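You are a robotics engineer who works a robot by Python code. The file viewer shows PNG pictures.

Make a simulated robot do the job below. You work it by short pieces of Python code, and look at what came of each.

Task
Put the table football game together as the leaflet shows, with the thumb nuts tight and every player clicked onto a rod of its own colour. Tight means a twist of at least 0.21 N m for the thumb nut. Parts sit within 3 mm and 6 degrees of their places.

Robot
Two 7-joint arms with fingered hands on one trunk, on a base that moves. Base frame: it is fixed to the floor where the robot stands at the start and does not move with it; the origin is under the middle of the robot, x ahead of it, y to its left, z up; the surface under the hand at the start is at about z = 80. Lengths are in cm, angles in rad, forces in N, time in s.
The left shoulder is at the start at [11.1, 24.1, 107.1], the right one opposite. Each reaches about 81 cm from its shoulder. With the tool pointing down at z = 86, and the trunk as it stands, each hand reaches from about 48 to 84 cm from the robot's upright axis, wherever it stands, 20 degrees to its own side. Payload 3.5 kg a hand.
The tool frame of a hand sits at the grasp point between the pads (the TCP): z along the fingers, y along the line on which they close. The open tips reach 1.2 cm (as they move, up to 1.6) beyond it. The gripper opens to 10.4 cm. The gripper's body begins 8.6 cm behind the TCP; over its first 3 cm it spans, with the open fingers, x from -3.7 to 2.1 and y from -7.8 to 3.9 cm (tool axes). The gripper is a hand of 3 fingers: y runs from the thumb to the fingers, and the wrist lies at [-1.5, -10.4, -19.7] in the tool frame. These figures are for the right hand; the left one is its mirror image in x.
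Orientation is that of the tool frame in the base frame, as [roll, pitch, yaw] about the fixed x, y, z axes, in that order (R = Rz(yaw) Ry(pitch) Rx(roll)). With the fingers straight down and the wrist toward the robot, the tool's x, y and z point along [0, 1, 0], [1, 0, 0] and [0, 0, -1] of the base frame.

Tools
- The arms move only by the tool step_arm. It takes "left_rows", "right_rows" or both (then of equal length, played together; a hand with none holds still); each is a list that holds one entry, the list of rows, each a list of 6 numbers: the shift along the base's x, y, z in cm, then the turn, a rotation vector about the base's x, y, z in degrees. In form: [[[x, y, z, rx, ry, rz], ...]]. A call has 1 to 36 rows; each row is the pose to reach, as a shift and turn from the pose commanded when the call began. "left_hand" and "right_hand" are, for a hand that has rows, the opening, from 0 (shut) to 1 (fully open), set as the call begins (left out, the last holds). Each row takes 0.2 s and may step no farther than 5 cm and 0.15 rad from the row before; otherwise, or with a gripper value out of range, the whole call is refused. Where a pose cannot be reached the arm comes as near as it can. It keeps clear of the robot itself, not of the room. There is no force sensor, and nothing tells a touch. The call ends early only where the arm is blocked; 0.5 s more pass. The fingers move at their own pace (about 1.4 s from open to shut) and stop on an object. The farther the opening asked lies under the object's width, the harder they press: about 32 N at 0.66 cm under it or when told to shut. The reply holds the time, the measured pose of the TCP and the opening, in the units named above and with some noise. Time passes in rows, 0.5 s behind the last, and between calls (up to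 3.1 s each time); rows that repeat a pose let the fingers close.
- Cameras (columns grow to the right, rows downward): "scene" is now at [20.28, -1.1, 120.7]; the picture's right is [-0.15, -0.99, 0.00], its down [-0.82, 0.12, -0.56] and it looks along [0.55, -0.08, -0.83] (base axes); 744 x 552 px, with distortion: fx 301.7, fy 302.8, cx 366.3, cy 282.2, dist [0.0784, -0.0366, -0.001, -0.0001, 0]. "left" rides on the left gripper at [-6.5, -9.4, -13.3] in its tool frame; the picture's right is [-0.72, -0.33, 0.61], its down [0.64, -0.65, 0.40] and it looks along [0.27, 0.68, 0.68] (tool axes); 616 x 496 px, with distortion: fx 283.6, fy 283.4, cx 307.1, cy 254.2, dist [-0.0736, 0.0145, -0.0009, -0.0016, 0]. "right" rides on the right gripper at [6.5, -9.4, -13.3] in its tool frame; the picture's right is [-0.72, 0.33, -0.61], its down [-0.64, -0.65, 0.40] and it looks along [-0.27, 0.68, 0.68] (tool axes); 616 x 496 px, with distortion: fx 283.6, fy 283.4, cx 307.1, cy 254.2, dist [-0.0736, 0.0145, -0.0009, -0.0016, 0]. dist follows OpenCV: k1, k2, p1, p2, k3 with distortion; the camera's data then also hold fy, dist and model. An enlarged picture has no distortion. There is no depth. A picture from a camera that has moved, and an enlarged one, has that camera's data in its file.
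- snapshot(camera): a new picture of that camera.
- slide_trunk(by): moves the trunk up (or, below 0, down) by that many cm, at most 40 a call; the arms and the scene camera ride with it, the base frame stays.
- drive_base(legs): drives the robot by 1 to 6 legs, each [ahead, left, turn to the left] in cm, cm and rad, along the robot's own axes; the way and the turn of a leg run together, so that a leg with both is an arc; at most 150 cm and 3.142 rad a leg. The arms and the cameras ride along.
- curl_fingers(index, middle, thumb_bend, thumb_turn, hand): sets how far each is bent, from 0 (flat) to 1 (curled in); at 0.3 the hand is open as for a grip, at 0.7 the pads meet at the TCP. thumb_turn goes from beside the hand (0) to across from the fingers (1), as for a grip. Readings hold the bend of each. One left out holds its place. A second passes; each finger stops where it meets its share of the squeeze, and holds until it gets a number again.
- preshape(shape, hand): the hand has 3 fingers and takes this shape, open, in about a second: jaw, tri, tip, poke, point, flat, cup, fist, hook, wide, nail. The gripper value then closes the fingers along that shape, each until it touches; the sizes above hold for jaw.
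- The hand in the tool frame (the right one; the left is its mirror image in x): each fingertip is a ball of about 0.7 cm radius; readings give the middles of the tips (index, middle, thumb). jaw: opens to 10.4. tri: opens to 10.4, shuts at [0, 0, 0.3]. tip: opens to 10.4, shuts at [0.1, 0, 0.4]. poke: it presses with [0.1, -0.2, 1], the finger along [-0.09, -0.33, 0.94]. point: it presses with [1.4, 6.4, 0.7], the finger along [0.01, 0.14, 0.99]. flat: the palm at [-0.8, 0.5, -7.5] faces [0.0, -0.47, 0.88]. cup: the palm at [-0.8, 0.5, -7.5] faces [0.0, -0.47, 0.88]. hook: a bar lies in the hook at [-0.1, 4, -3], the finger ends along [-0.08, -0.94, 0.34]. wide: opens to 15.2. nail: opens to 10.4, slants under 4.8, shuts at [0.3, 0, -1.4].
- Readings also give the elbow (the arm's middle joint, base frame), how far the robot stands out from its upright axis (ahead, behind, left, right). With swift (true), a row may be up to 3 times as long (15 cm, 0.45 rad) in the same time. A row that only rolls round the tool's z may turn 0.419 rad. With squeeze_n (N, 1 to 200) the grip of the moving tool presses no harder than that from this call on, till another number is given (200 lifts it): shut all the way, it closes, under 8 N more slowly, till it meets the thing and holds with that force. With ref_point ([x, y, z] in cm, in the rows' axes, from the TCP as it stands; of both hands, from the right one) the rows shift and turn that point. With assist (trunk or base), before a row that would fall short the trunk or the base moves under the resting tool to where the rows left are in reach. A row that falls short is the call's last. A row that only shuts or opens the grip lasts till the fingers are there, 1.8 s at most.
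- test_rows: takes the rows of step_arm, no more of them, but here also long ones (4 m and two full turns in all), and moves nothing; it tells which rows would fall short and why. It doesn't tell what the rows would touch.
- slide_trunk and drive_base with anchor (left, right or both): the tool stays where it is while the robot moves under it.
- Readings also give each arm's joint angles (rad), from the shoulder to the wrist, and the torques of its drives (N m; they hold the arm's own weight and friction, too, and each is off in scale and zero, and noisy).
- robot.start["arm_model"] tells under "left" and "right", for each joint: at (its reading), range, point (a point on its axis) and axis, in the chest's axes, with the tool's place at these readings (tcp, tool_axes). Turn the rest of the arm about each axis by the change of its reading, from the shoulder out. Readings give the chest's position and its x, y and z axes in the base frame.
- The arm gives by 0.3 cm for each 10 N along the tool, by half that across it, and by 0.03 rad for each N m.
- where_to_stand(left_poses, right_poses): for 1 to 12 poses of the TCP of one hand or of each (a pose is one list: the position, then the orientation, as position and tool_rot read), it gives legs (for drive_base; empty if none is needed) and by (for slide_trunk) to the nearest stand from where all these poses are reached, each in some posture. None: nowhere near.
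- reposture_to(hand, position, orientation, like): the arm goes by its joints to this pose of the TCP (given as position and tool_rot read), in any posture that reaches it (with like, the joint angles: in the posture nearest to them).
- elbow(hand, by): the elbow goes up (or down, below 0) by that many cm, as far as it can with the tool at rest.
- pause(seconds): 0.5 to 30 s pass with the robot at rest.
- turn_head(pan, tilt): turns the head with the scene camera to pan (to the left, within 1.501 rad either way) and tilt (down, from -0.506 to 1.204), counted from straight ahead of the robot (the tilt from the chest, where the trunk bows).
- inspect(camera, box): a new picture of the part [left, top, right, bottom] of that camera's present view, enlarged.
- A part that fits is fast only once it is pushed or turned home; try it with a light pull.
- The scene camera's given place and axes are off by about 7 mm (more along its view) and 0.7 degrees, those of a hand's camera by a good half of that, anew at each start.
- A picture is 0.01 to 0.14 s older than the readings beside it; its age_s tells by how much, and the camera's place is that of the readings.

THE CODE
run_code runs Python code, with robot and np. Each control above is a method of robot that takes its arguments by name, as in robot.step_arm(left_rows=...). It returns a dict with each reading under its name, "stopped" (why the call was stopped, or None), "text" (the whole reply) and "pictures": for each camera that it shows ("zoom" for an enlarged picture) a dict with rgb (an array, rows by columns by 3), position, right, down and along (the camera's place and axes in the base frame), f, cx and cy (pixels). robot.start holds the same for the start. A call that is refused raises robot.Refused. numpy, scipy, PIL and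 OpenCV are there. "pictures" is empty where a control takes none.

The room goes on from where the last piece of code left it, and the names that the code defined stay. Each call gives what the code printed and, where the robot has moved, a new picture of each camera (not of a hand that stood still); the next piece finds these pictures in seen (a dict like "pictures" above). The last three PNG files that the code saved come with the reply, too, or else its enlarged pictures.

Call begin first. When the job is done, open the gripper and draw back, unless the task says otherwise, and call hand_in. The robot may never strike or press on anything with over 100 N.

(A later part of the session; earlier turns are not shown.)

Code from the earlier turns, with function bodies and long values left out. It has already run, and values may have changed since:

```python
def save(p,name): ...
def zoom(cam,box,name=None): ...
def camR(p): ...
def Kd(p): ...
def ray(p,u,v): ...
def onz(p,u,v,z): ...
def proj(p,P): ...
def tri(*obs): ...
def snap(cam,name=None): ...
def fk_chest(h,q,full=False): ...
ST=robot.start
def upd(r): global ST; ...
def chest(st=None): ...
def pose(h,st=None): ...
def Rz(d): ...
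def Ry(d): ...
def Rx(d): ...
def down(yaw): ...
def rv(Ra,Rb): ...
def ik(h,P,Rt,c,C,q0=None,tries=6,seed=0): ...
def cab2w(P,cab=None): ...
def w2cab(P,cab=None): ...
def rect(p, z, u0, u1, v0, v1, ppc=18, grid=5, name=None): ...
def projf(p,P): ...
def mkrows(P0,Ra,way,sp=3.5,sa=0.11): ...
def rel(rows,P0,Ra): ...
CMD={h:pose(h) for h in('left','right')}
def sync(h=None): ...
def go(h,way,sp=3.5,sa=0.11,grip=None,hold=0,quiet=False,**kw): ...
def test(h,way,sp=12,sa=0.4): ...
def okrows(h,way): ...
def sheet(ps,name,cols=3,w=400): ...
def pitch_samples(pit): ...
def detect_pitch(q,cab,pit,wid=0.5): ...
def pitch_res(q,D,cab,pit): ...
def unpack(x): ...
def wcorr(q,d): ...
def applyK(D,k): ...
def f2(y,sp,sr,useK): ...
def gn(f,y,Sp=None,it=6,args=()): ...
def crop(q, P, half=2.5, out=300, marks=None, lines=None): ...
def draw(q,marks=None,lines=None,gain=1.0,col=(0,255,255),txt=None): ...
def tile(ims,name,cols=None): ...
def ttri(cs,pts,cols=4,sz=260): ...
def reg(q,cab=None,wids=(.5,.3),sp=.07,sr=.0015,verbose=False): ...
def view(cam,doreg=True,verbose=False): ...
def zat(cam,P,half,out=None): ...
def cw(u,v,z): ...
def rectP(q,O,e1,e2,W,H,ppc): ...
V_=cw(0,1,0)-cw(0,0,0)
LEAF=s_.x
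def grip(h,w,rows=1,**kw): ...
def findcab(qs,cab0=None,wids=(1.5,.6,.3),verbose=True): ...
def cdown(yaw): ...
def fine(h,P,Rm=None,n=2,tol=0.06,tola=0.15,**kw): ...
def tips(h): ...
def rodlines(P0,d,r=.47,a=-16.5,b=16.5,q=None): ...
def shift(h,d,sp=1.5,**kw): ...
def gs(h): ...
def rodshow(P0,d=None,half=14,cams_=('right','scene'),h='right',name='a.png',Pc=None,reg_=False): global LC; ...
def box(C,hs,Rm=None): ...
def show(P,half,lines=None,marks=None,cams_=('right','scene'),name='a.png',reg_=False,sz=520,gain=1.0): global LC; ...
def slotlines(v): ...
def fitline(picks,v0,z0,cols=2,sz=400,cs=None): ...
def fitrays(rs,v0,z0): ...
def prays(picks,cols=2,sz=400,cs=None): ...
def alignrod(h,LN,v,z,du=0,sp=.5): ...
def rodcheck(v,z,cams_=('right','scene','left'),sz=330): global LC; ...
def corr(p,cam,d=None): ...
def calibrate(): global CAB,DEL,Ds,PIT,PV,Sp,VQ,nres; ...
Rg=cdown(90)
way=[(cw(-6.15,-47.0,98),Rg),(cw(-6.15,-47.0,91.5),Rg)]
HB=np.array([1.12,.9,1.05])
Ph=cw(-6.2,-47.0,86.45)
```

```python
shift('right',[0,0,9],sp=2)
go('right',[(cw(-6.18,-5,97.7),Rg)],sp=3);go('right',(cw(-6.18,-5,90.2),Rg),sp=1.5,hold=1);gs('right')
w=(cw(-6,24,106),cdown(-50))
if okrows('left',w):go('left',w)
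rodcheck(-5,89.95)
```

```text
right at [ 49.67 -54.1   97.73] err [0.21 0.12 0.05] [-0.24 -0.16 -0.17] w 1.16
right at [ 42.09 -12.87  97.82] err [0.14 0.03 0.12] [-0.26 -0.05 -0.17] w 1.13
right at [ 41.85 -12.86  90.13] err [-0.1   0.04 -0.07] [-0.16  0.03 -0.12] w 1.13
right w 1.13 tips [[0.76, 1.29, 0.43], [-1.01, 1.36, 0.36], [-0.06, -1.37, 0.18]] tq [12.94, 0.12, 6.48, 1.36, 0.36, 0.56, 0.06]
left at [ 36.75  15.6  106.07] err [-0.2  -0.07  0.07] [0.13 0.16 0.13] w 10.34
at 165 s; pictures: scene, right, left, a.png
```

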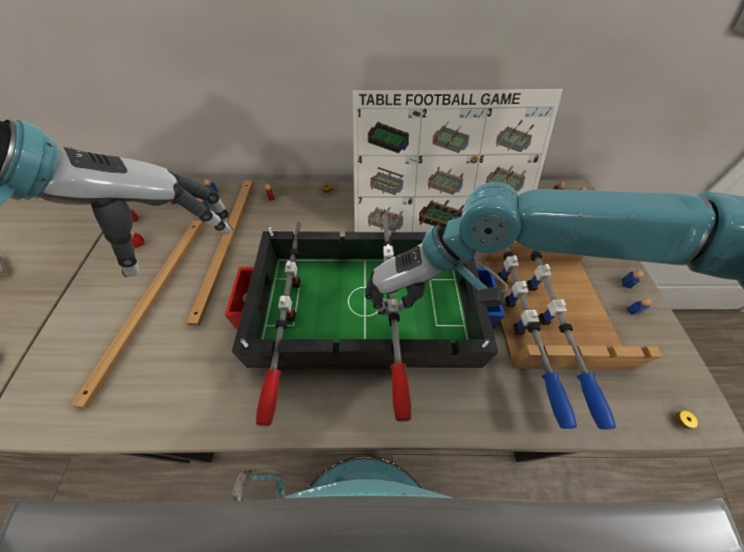

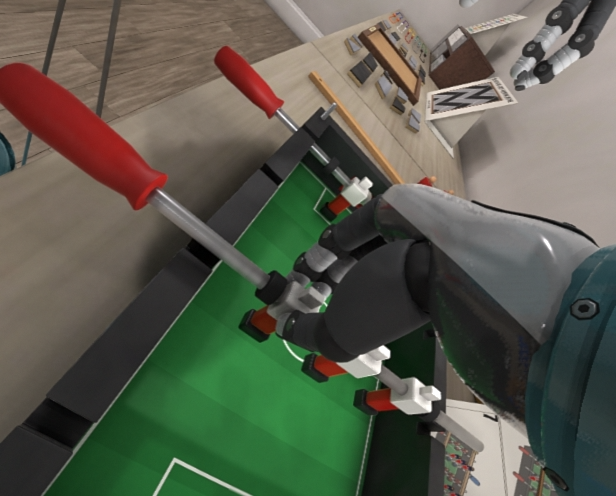

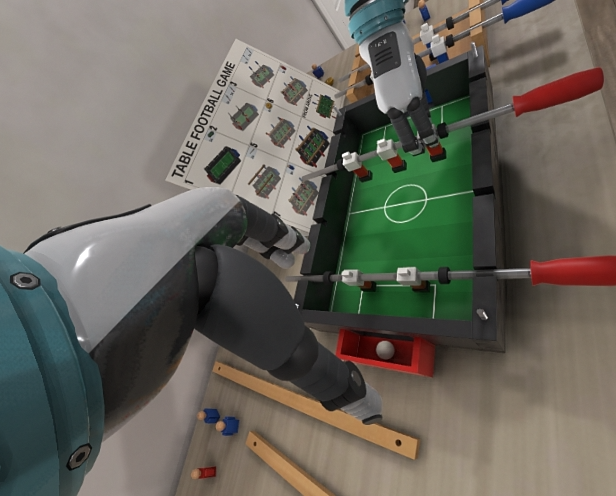

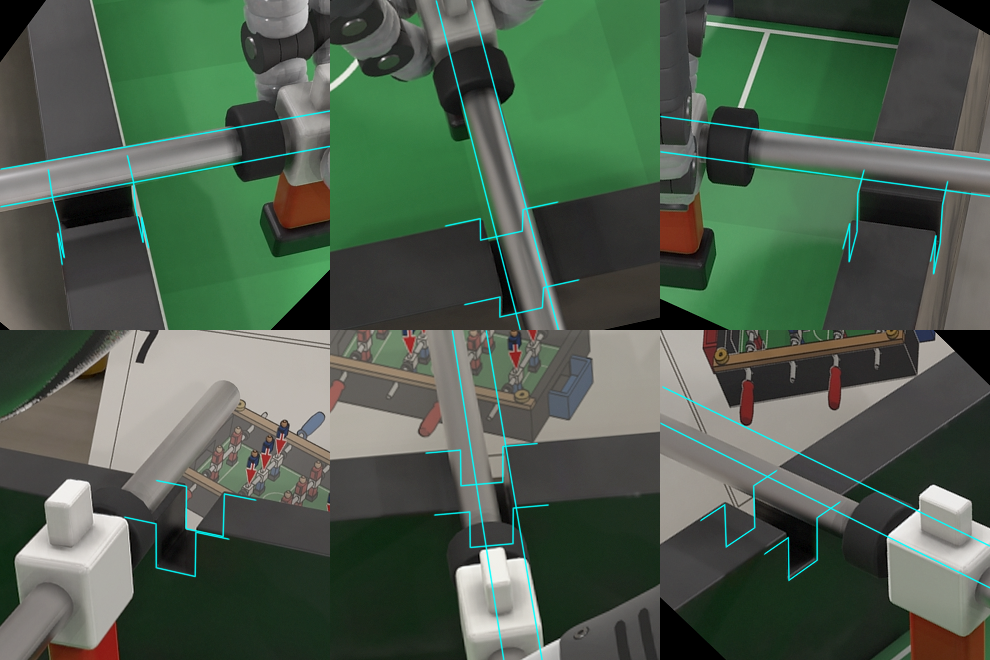

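```python
LN=fitrays(prays([(0,187),(220,151),(484,110),(541,320),(760,147),(985,177),(222,395),(150,485),(453,350),(479,510),(665,436),(835,521)],3,330),-5,90)
alignrod('right',LN,-5,89.1)
rodcheck(-5,89.1)
```

```text
v0 -4.76 z0 89.78 dv 0.0238 dz -0.0123 res [ 0.1  -0.06 -0.09  0.01 -0.07  0.07  0.11  0.03 -0.15 -0.03  0.02  0.16] near [-5.05 89.93] far [-4.46 89.62]
right at [ 42.06 -13.05  89.47] err [ 0.1  -0.06  0.02] [-0.06  0.13  0.1 ] w 1.2
at 166 s; pictures: scene, right, a.png
```

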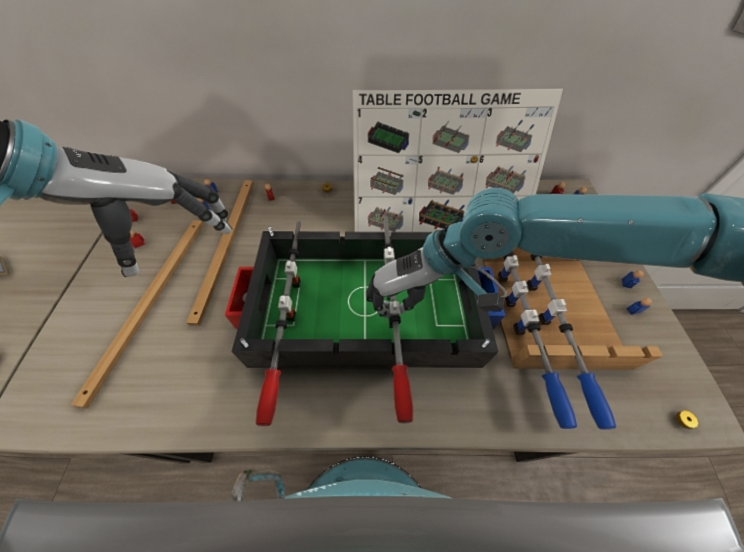

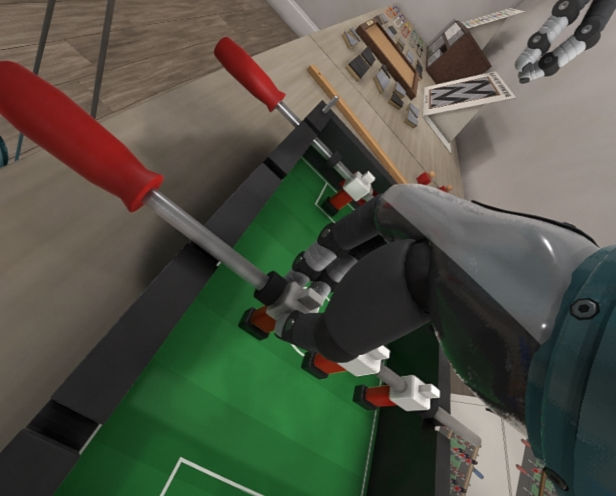

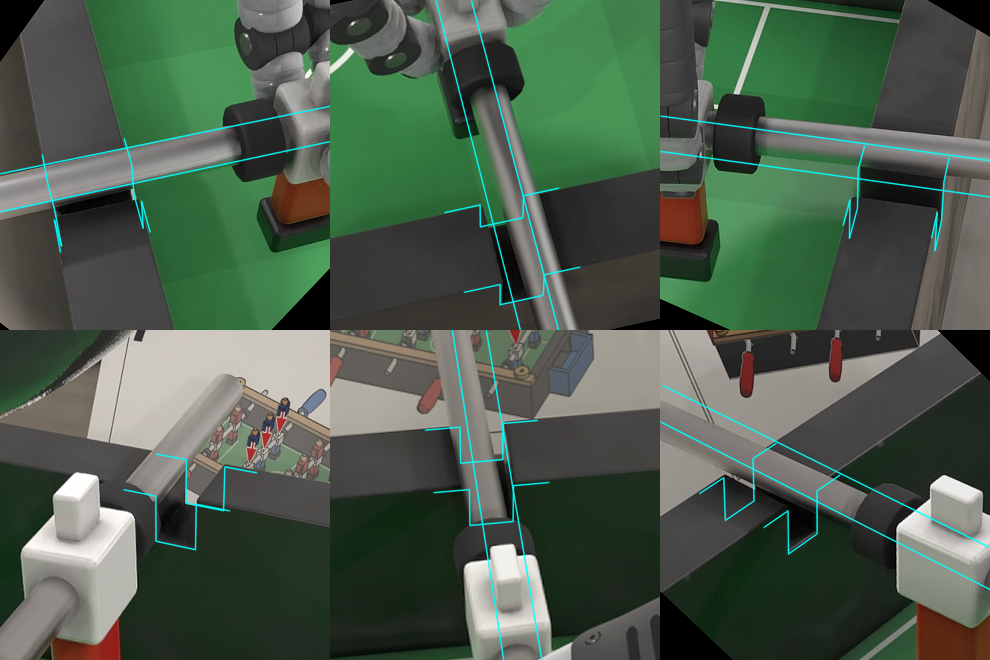

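```python
LN=fitrays(prays([(0,197),(220,149),(494,105),(557,320),(767,135),(985,159),(224,392),(152,481),(455,350),(483,510),(665,419),(845,506)],3,330),-5,89)
gs('right')
alignrod('right',LN,-5,88.9)
rodcheck(-5,88.9);gs('right')
```

```text
v0 -4.97 z0 89.24 dv 0.0296 dz -0.0113 res [ 0.05 -0.   -0.07 -0.03  0.01  0.03  0.   -0.   -0.04  0.06 -0.04  0.04] near [-5.34 89.38] far [-4.6 89.1]
right w 1.2 tips [[0.92, 1.18, 0.36], [-0.95, 1.25, 0.29], [-0.08, -1.44, 0.27]] tq [12.37, -0.27, 6.34, 1.48, 0.29, 0.57, 0.11]
right at [ 41.89 -12.78  89.08] err [-0.04  0.06  0.04] [-0.2   0.12  0.07] w 1.2
right w 1.2 tips [[0.92, 1.18, 0.36], [-0.95, 1.25, 0.29], [-0.08, -1.44, 0.27]] tq [12.83, -0.2, 6.07, 2.0, 0.14, 0.62, 0.15]
at 167 s; pictures: scene, right, a.png
```

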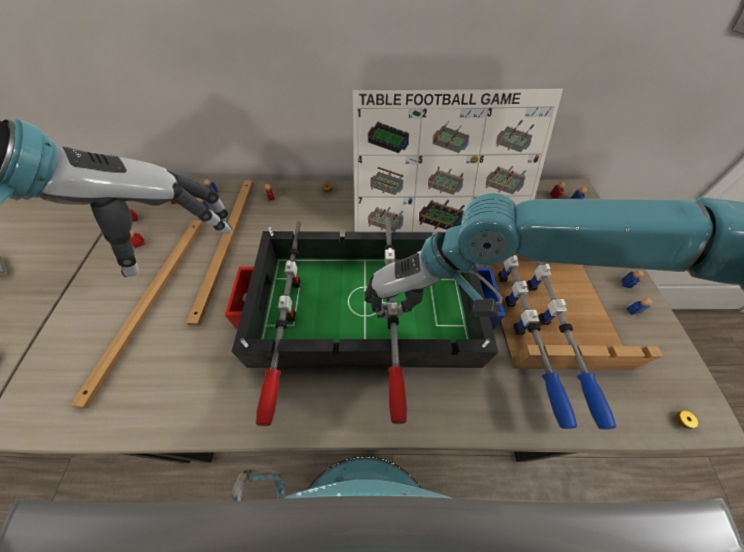

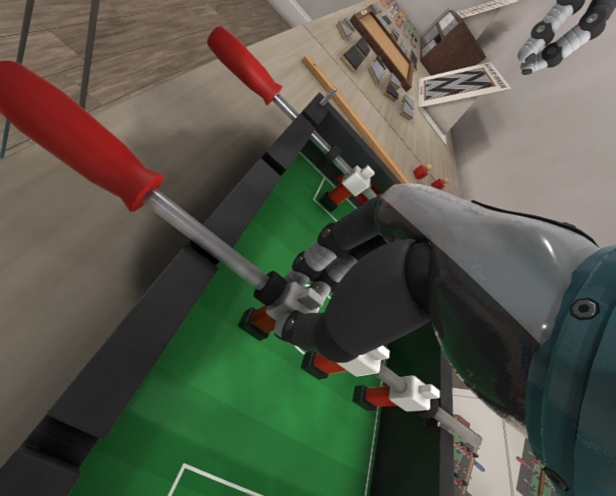

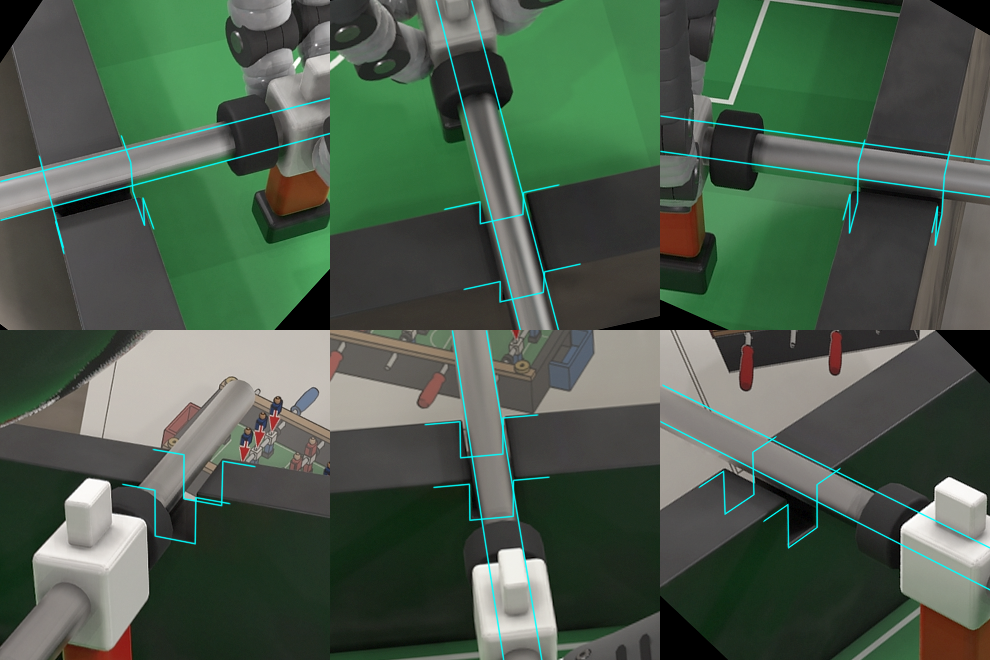

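```python
shift('right',[0,0,-1.6],sp=.4);gs('right')
grip('right',3.0);shift('right',[0,0,3],sp=1);shift('right',[0,0,8],sp=3)
go('left',(cw(-6,34,108),cdown(-50)))
def arc(Pa,Pb,ya,yb,n=None):
    n=n or int(abs(yb-ya)//45+1)
    return [(np.array(Pa)+(np.array(Pb)-np.array(Pa))*i/n,cdown(ya+(yb-ya)*i/n)) for i in range(1,n+1)]
P0=CMD['right'][0]
for (uh,vr,vs) in[(-6.2,-30.2,5),(-4,-35.76,-14.95)]:
    A=cw(uh,vr,99);B=cw(-uh-1.8,vs,99)
    print('A',test('right',arc(P0,A,90,-90)+[(cw(uh,vr,86.7),cdown(-90)),(A,cdown(-90))]+arc(A,B,-90,90)+[(B-[0,0,11.5],cdown(90))])[:300])
    print('B',test('right',[(A,cdown(90)),(cw(uh,vr,86.7),cdown(90)),(A,cdown(90))]+arc(A,B,90,-90)+[(B-[0,0,11.5],cdown(-90))])[:300])
```

```text
right at [ 41.93 -12.81  87.56] err [-0.    0.03  0.12] [-0.19  0.01  0.24] w 1.3
right w 1.3 tips [[0.85, 1.25, 0.43], [-0.95, 1.25, 0.29], [-0.08, -1.44, 0.27]] tq [11.31, -0.18, 5.56, 1.6, 0.07, 0.69, 0.15]
right at [ 41.88 -12.72  90.45] err [-0.05  0.12  0.01] [-0.24  0.    0.13] w 3.05
right at [ 42.04 -12.8   98.55] err [0.11 0.04 0.11] [-0.16  0.24  0.19] w 3.05
left at [ 35.14  25.44 107.91] err [-0.02 -0.07 -0.09] [ 0.07 -0.09  0.24] w 10.34
A every row is in reach
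right fingertips at the last pose, as now bent (base frame): [[49.4, 0.9, 87.2], [51.1, 1.2, 87.2], [51.0, -3.4, 87.3]]
B right hand would fall short: row 17, 18 (row 17: joint 2, 6 at its end (1 is at the shoulder); short by 1.4 cm and 0.122 rad; the last pose is in reach with the trunk moved by -20.0 cm; with assist the robot looks for a place from which the rows are in reach)
right fingertips at the last pose, as no
A every row is in reach
right fingertips at the last pose, as now bent (base frame): [[50.8, -19.1, 87.2], [52.5, -18.8, 87.2], [52.4, -23.4, 87.3]]
B every row is in reach
right fingertips at the last pose, as now bent (base frame): [[53.1, -23.1, 87.2], [51.5, -23.4, 87.2], [51.6, -18.9, 87.3]]
at 172 s; pictures: scene, right, left
```

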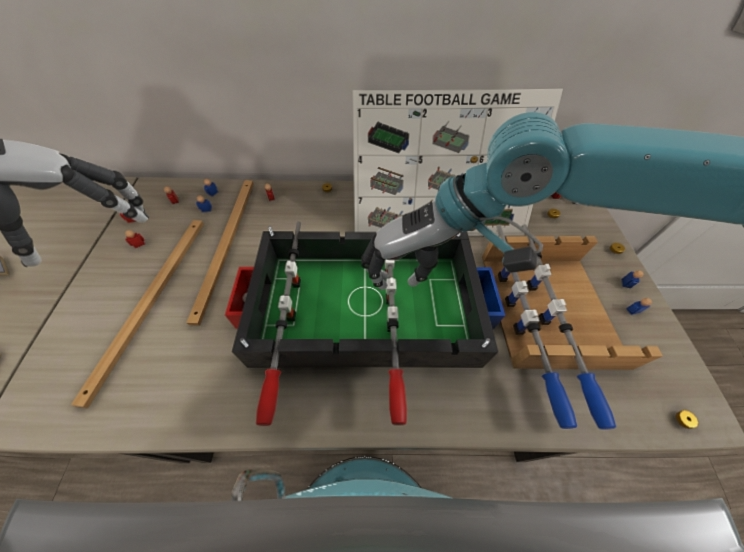

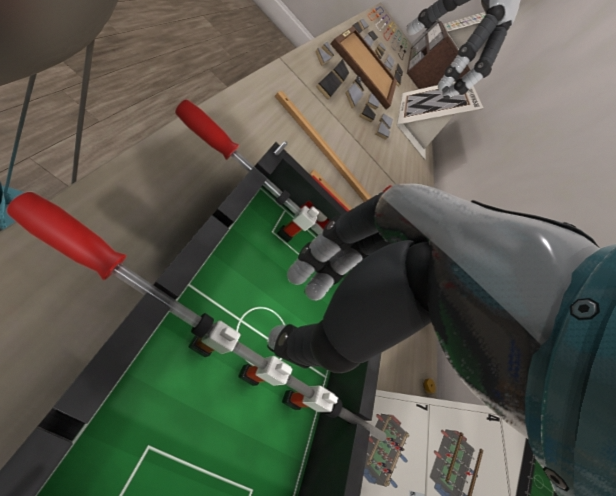

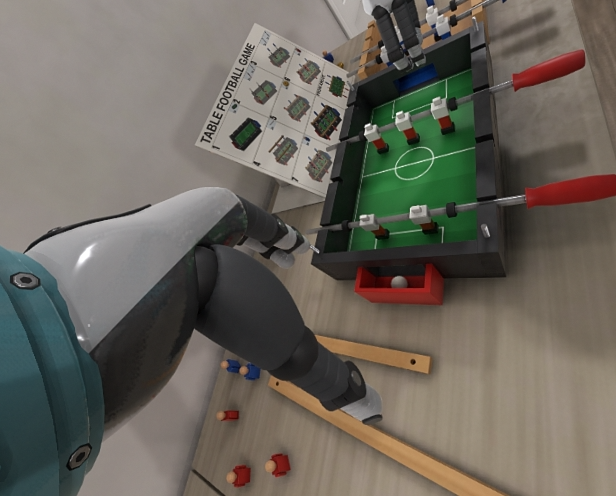

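```python
A=cw(-6.2,-30.2,99)
go('right',arc(CMD['right'][0],A,90,-90),sa=.14);go('right',(cw(-6.2,-30.2,91.5),cdown(-90)),sp=2)
Ph=cw(-6.2,-30.2,86.45);show(Ph,3.5,box(Ph,HB),tips('right'));gs('right');print(ST['right_joint angles'])
```

```text
right at [ 46.29 -37.57  99.16] err [-0.15  0.12  0.16] [0.18 0.15 0.08] w 3.05
right at [ 46.48 -37.76  91.54] err [ 0.04 -0.07  0.04] [0.13 0.14 0.25] w 3.05
right w 3.05 tips [[0.82, 2.18, 0.37], [-0.87, 2.14, 0.33], [-0.05, -2.32, 0.31]] tq [11.5, -0.35, 4.42, 0.61, -0.28, -0.5, 0.13]
[1.791, 0.763, -2.103, 2.061, 1.258, -1.756, 2.897]
at 179 s; pictures: scene, right, a.png
```

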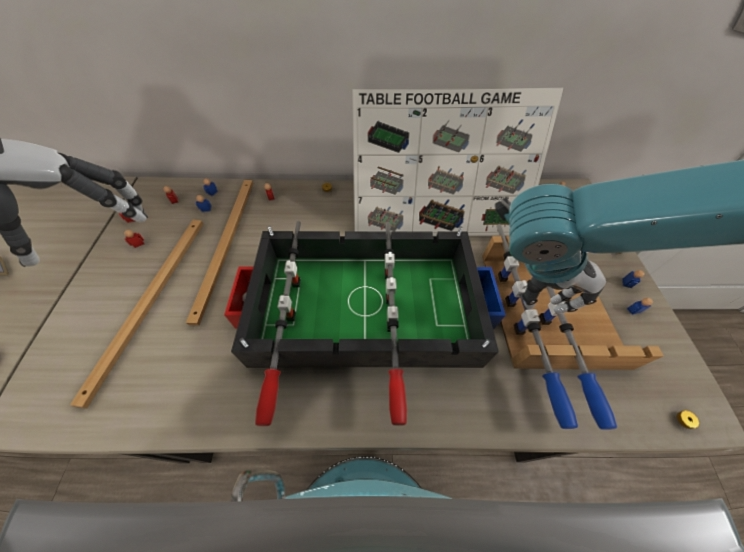

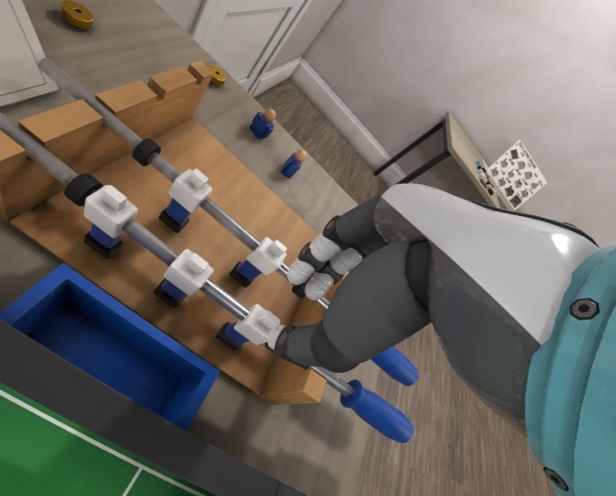

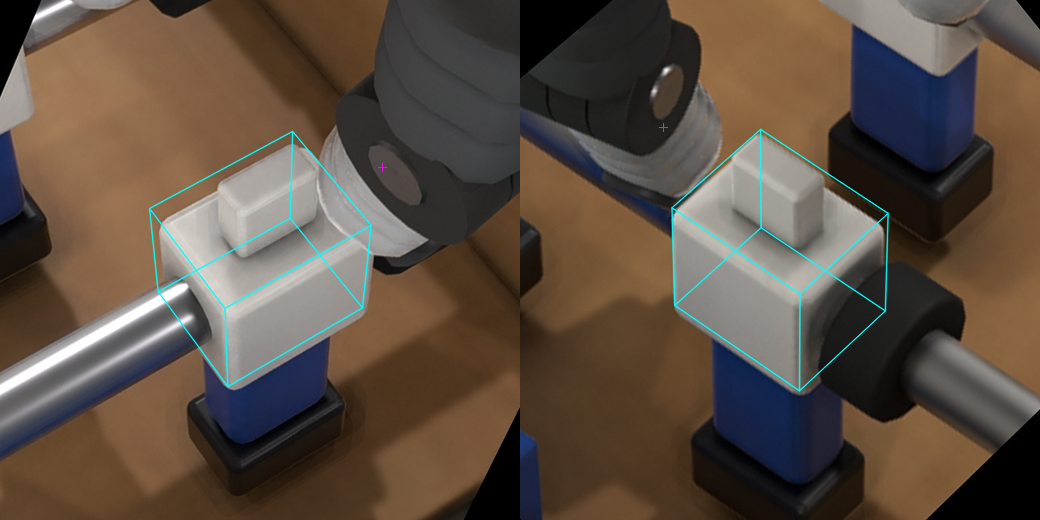

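```python
go('right',(cw(-6.2,-30.17,86.68),cdown(-90)),sp=1.2);print(w2cab(tips('right')))
grip('right',0,squeeze_n=22);gs('right')
shift('right',[0,0,2.0],sp=.6);gs('right')
rodshow(cw(0,-30.2,88.45),half=15,Pc=cw(-2,-30.2,88.5))
```

```text
right at [ 46.4  -37.61  86.7 ] err [-0.03  0.05  0.02] [0.13 0.14 0.14] w 3.05
[[ -5.4  -32.29  86.32]
 [ -7.09 -32.25  86.37]
 [ -6.28 -27.79  86.4 ]]
right w 1.07 tips [[0.91, 1.2, 0.37], [-0.82, 1.23, 0.42], [0.02, -1.48, 0.2]] tq [12.06, -0.39, 4.99, 1.07, -0.24, -0.29, 0.07]
right at [ 46.43 -37.6   88.62] err [-0.    0.06 -0.06] [0.13 0.14 0.25] w 0.99
right w 0.99 tips [[1.0, 1.22, 0.39], [-0.82, 1.23, 0.42], [0.02, -1.48, 0.2]] tq [12.47, 0.02, 4.91, 0.59, -0.22, -0.75, 0.07]
at 183 s; pictures: scene, right, a.png
```

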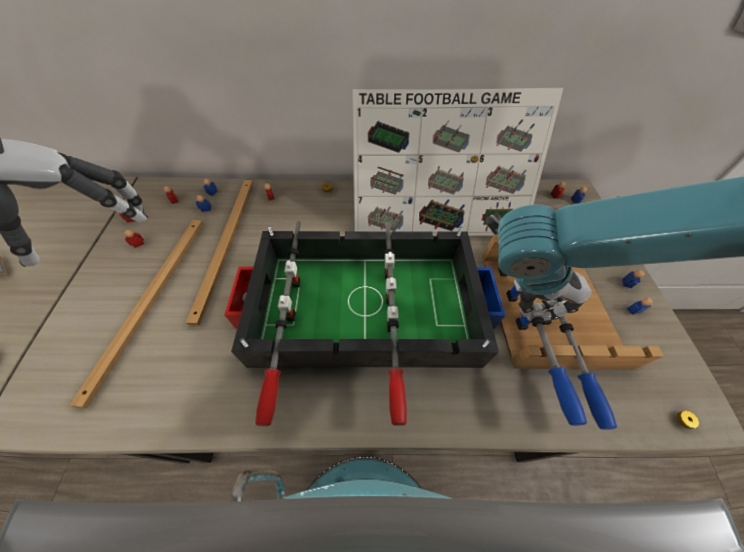

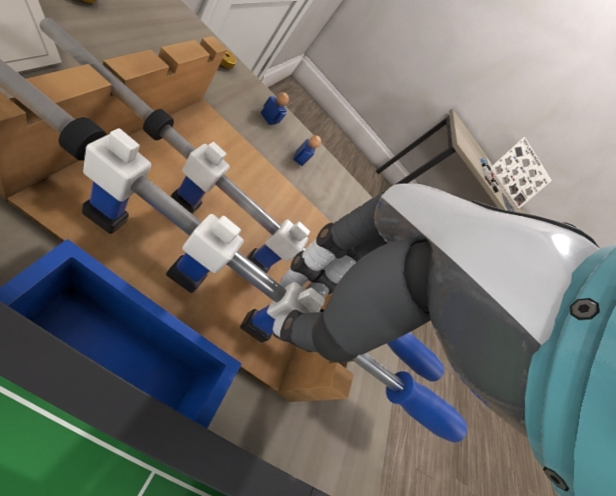

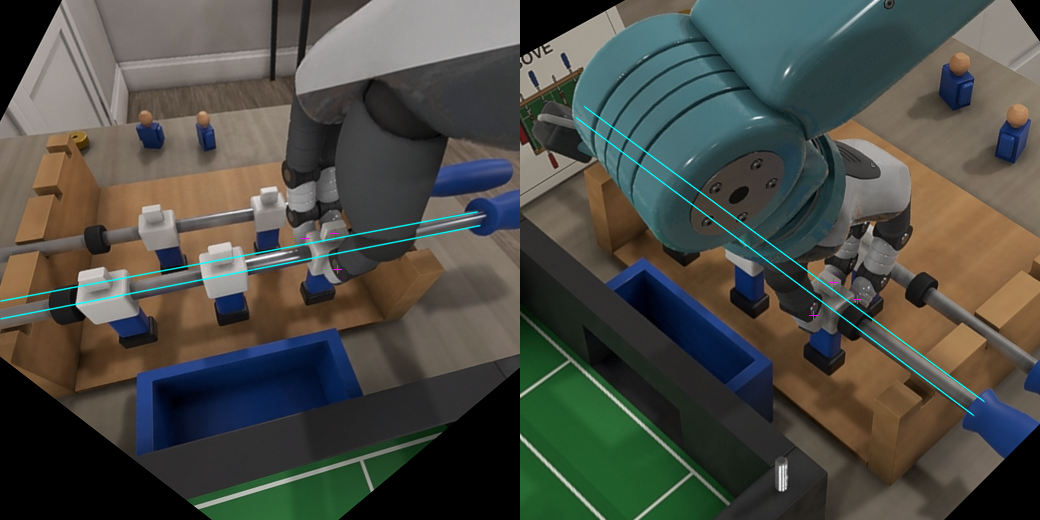

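```python
shift('right',[0,0,10],sp=2)
go('right',arc(CMD['right'][0],cw(6.2,5,98.7),-90,90),sp=2.5,sa=.09)
go('right',(cw(6.2,5,90.6),cdown(90)),sp=1.5,hold=2);gs('right')
rodcheck(5,90.3)
```

```text
right at [ 46.46 -37.56  98.86] err [0.03 0.1  0.18] [0.24 0.16 0.25] w 0.98
right at [52.23 -0.79 98.74] err [-0.12  0.06  0.04] [-0.14 -0.08  0.17] w 0.96
right at [52.38 -0.83 90.6 ] err [0.03 0.02 0.  ] [ 0.01 -0.23 -0.  ] w 0.96
right w 0.96 tips [[0.92, 1.23, 0.4], [-1.03, 1.25, 0.38], [0.03, -1.48, 0.37]] tq [16.91, -0.32, 5.44, 0.65, 0.42, 0.42, 0.17]
at 194 s; pictures: scene, right, a.png
```

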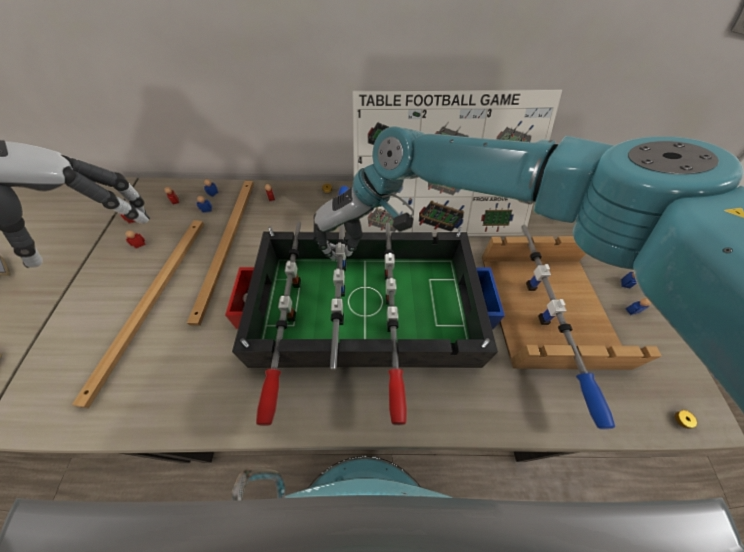

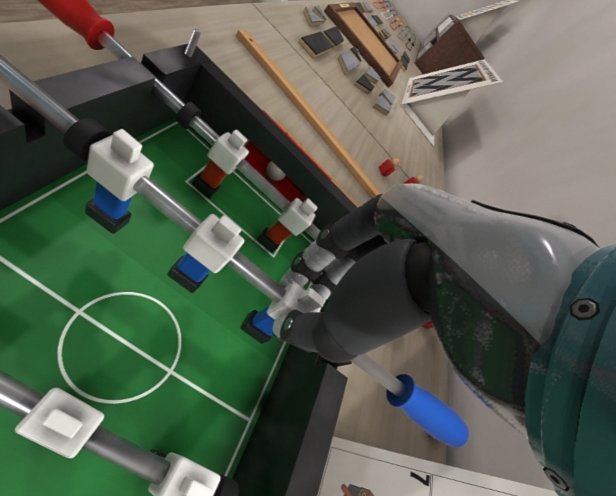

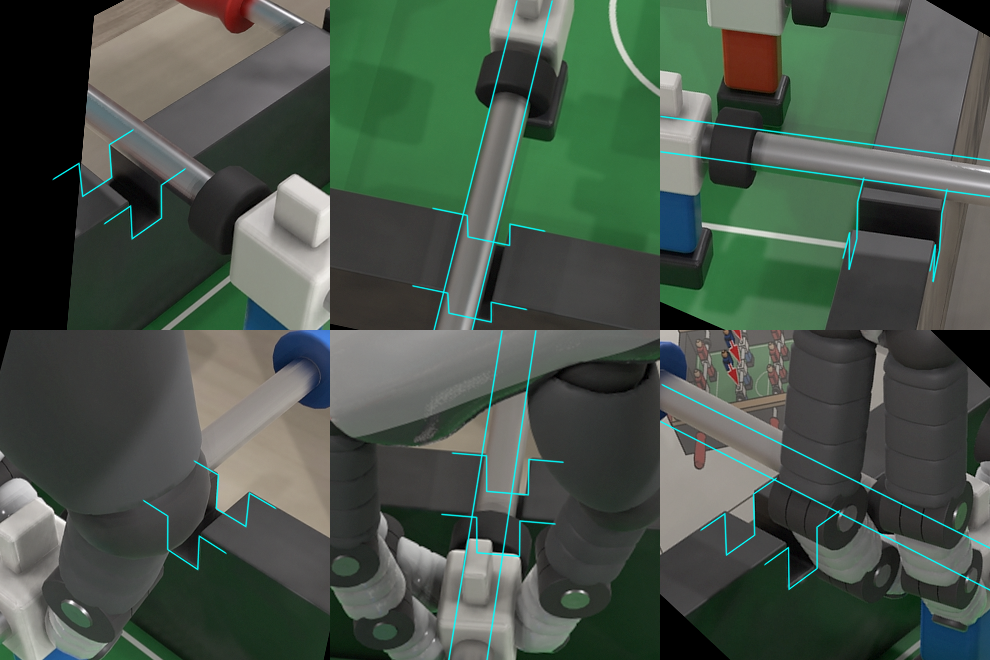

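```python
shift('right',[0,0,-3.0],sp=.5);gs('right')
rodcheck(5,87.3)
```

```text
right at [52.33 -0.75 87.61] err [-0.02  0.1   0.01] [ 0.01 -0.23 -0.  ] w 0.97
right w 0.97 tips [[0.95, 1.13, 0.39], [-1.03, 1.25, 0.38], [0.03, -1.48, 0.37]] tq [15.67, -1.35, 5.48, 0.37, 0.47, 0.26, 0.06]
at 196 s; pictures: scene, right, a.png
```

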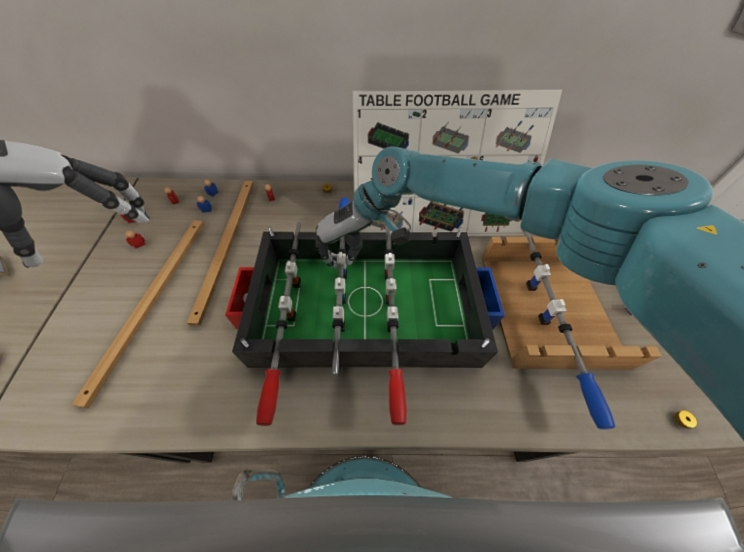

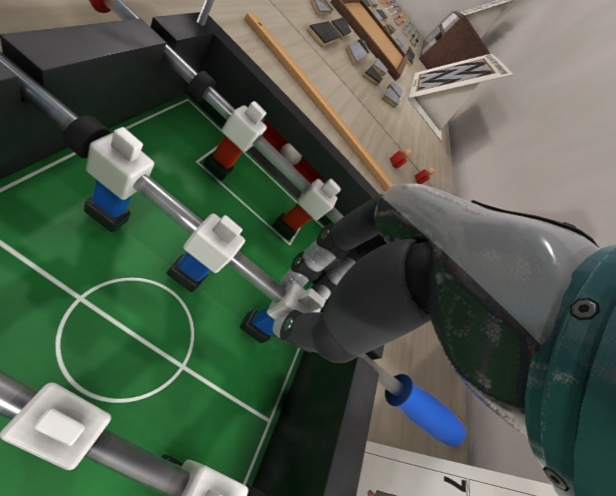

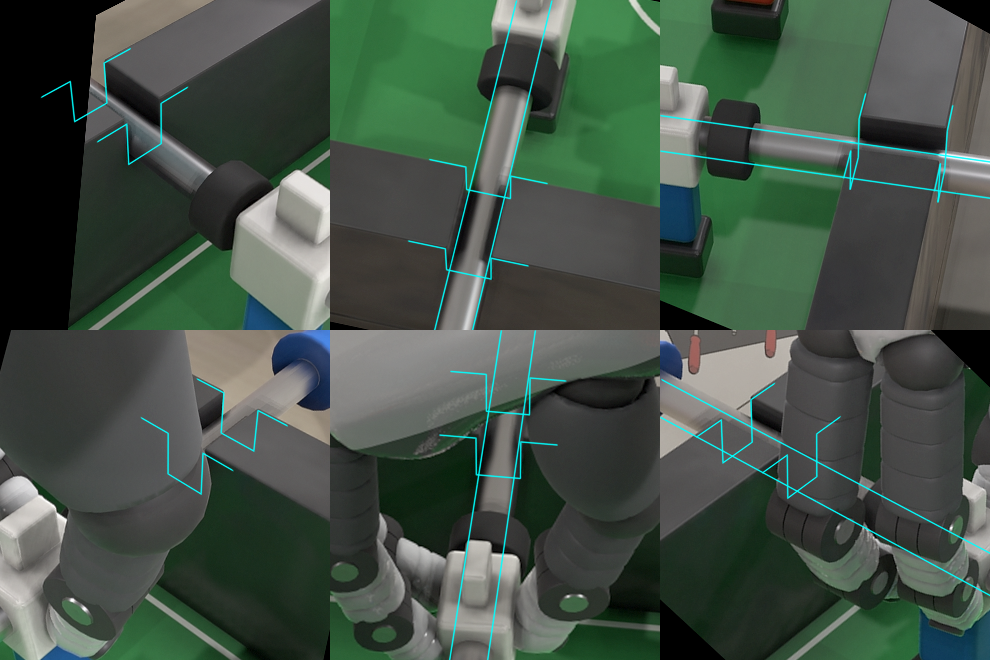

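```python
grip('right',3.0);shift('right',[0,0,3],sp=1);shift('right',[0,0,8],sp=3)
A=cw(-3.98,-35.76,99)
go('right',arc(CMD['right'][0],A,90,-90),sa=.14);go('right',(cw(-3.98,-35.76,91.5),cdown(-90)),sp=2)
Ph=cw(-3.98,-35.76,86.45);show(Ph,3.5,box(Ph,HB),tips('right'));gs('right');print(ST['right_joint angles'])
```

```text
right at [52.44 -0.64 90.66] err [0.09 0.21 0.06] [ 0.01 -0.23 -0.12] w 2.88
right at [52.34 -0.7  98.62] err [-0.01  0.15  0.02] [-0.18  0.14 -0.06] w 2.88
right at [ 49.75 -42.7   99.  ] err [0.14 0.07 0.  ] [ 0.29 -0.12  0.02] w 2.88
right at [ 49.81 -42.81  91.49] err [ 0.2  -0.04 -0.01] [ 0.41 -0.16  0.31] w 2.88
right w 2.88 tips [[0.83, 2.32, 0.35], [-0.93, 2.16, 0.36], [-0.08, -2.25, 0.29]] tq [11.84, -0.83, 4.4, 0.3, -0.38, -0.5, 0.09]
[1.862, 0.867, -2.201, 1.97, 1.197, -1.651, 2.717]
at 208 s; pictures: scene, right, a.png
```

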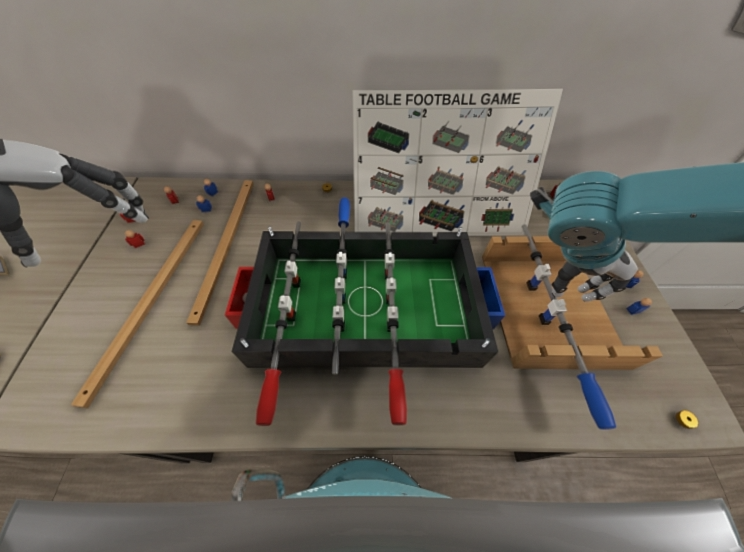

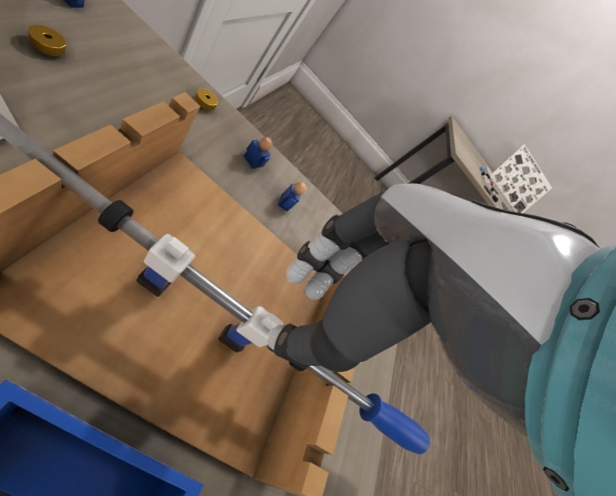

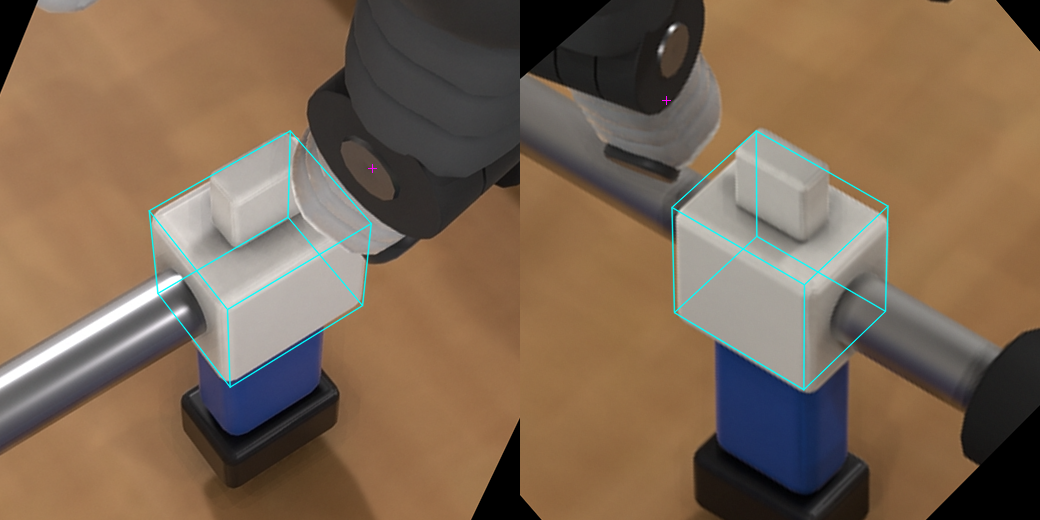

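```python
go('right',(cw(-4.08,-35.78,86.68),cdown(-90)),sp=1.2);print(w2cab(tips('right')))
grip('right',0,squeeze_n=24);gs('right')
shift('right',[0,0,2.0],sp=.6);gs('right')
if ST['right_gripper_width']>0.8:
    shift('right',[0,0,10],sp=2)
    go('right',arc(CMD['right'][0],cw(2.0,-14.95,98.7),-90,90),sp=2.5,sa=.09)
    go('right',(cw(2.0,-14.95,91.3),cdown(90)),sp=1.5,hold=2);gs('right')
    w=(cw(-4,14,106),cdown(-50))
    if okrows('left',w):go('left',w)
    rodcheck(-14.95,91.0)
```

```text
right at [ 49.57 -42.79  86.7 ] err [0.05 0.02 0.02] [ 0.28 -0.07  0.19] w 2.88
[[ -3.19 -38.09  86.34]
 [ -4.95 -37.94  86.33]
 [ -4.11 -33.52  86.42]]
right w 1.36 tips [[0.78, 1.27, 0.41], [-0.93, 1.28, 0.37], [-0.02, -1.42, 0.23]] tq [11.75, -0.39, 4.62, 0.61, -0.36, -0.6, 0.12]
right at [ 49.56 -42.82  88.78] err [ 0.04 -0.01  0.1 ] [ 0.41 -0.16  0.31] w 1.27
right w 1.27 tips [[0.78, 1.27, 0.41], [-0.93, 1.28, 0.37], [-0.02, -1.42, 0.23]] tq [11.78, -0.94, 4.92, 0.09, -0.32, -0.67, 0.08]
right at [ 49.74 -42.68  98.78] err [0.22 0.13 0.1 ] [ 0.41 -0.16  0.31] w 1.27
right at [ 51.75 -21.02  98.81] err [-0.03  0.2   0.11] [ 0.19  0.09 -0.  ] w 1.27
right at [ 51.72 -21.27  91.25] err [-0.06 -0.05 -0.05] [ 0.08  0.07 -0.  ] w 1.27
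right w 1.27 tips [[0.78, 1.27, 0.41], [-0.93, 1.28, 0.37], [-0.11, -1.33, 0.19]] tq [14.6, 0.55, 6.17, 0.58, 0.44, 0.33, 0.12]
left at [ 40.77   6.3  105.84] err [ 0.07  0.11 -0.16] [0.29 0.17 0.42] w 10.34
at 224 s; pictures: scene, right, left, a.png
```

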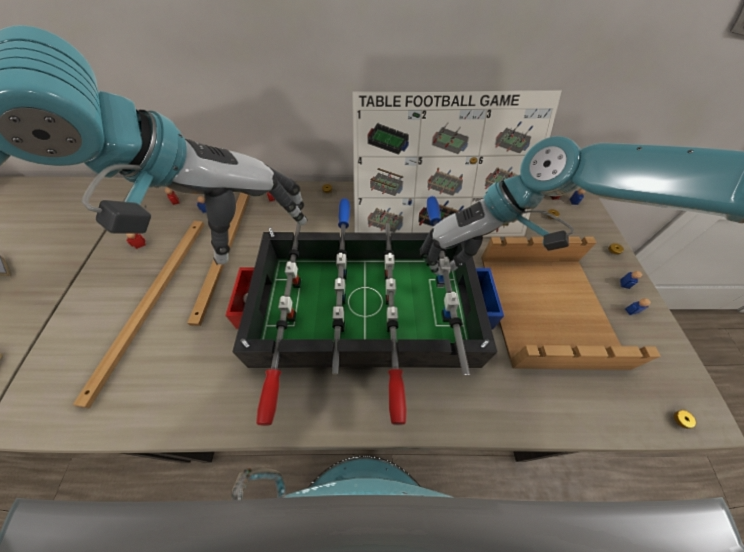

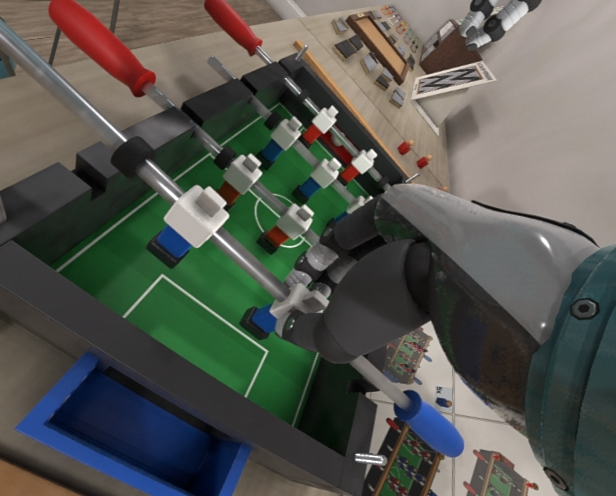

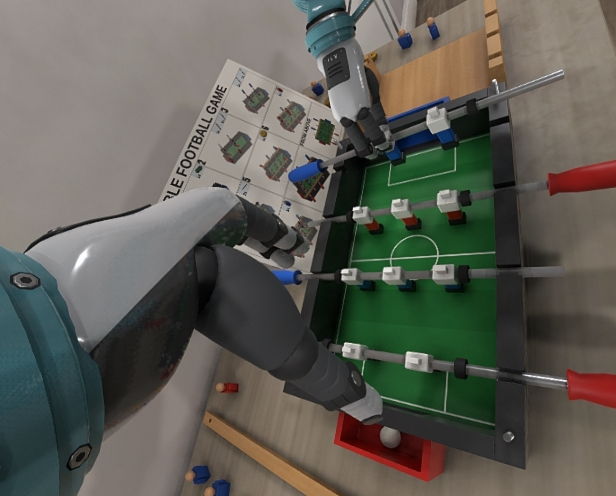

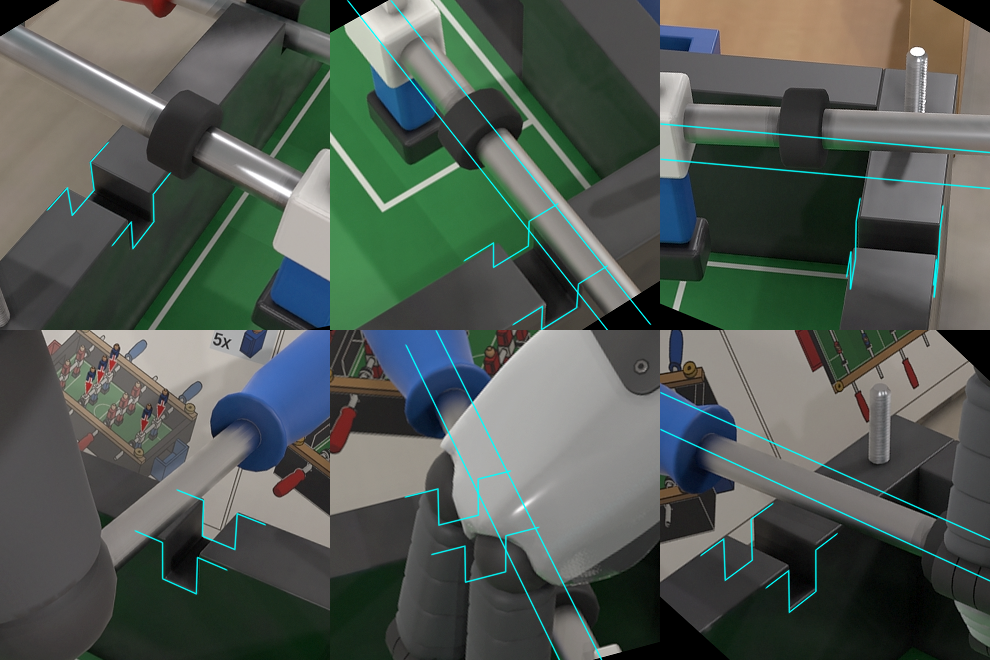

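```python
LN=fitrays(prays([(5,42),(185,135),(285,192),(424,58),(480,128),(618,315),(690,123),(805,126),(985,132),(240,437),(120,541),(450,405),(578,622),(712,452),(915,538)],3,330),-15,91)
print('collar',ttri(LC,[(185,135),(480,128),(805,126)],3,330))
alignrod('right',LN,-14.95,89.6)
rodcheck(-14.95,89.6)
c_=zat('left',cw(20,-14.95,89),6,500);c2=zat('right',cw(20,-14.95,89),6,500)
LL=[[cw(LEAF[0]+LEAF[2]*(z-87.3),-14.95,z) for z in(82,96)]]
tile([draw(c_,[cw(22.3,-14.95,89.6)],LL),draw(c2,[cw(22.3,-14.95,89.6)],LL)],'b.png')
```

```text
v0 -14.95 z0 91.28 dv -0.0138 dz -0.0692 res [-0.07  0.02 -0.04 -0.03 -0.01  0.25 -0.01 -0.05 -0.09  0.07  0.03  0.06 -0.31  0.04  0.16] near [-14.78  92.14] far [-15.12  90.43]
collar (array([-10.02, -14.83,  92.02]), [0.02, 0.03, 0.02])
right at [ 51.83 -21.16  89.79] err [0.06 0.04 0.04] [ 0.01 -0.11  0.13] w 1.27
at 226 s; pictures: scene, right, a.png, b.png
```

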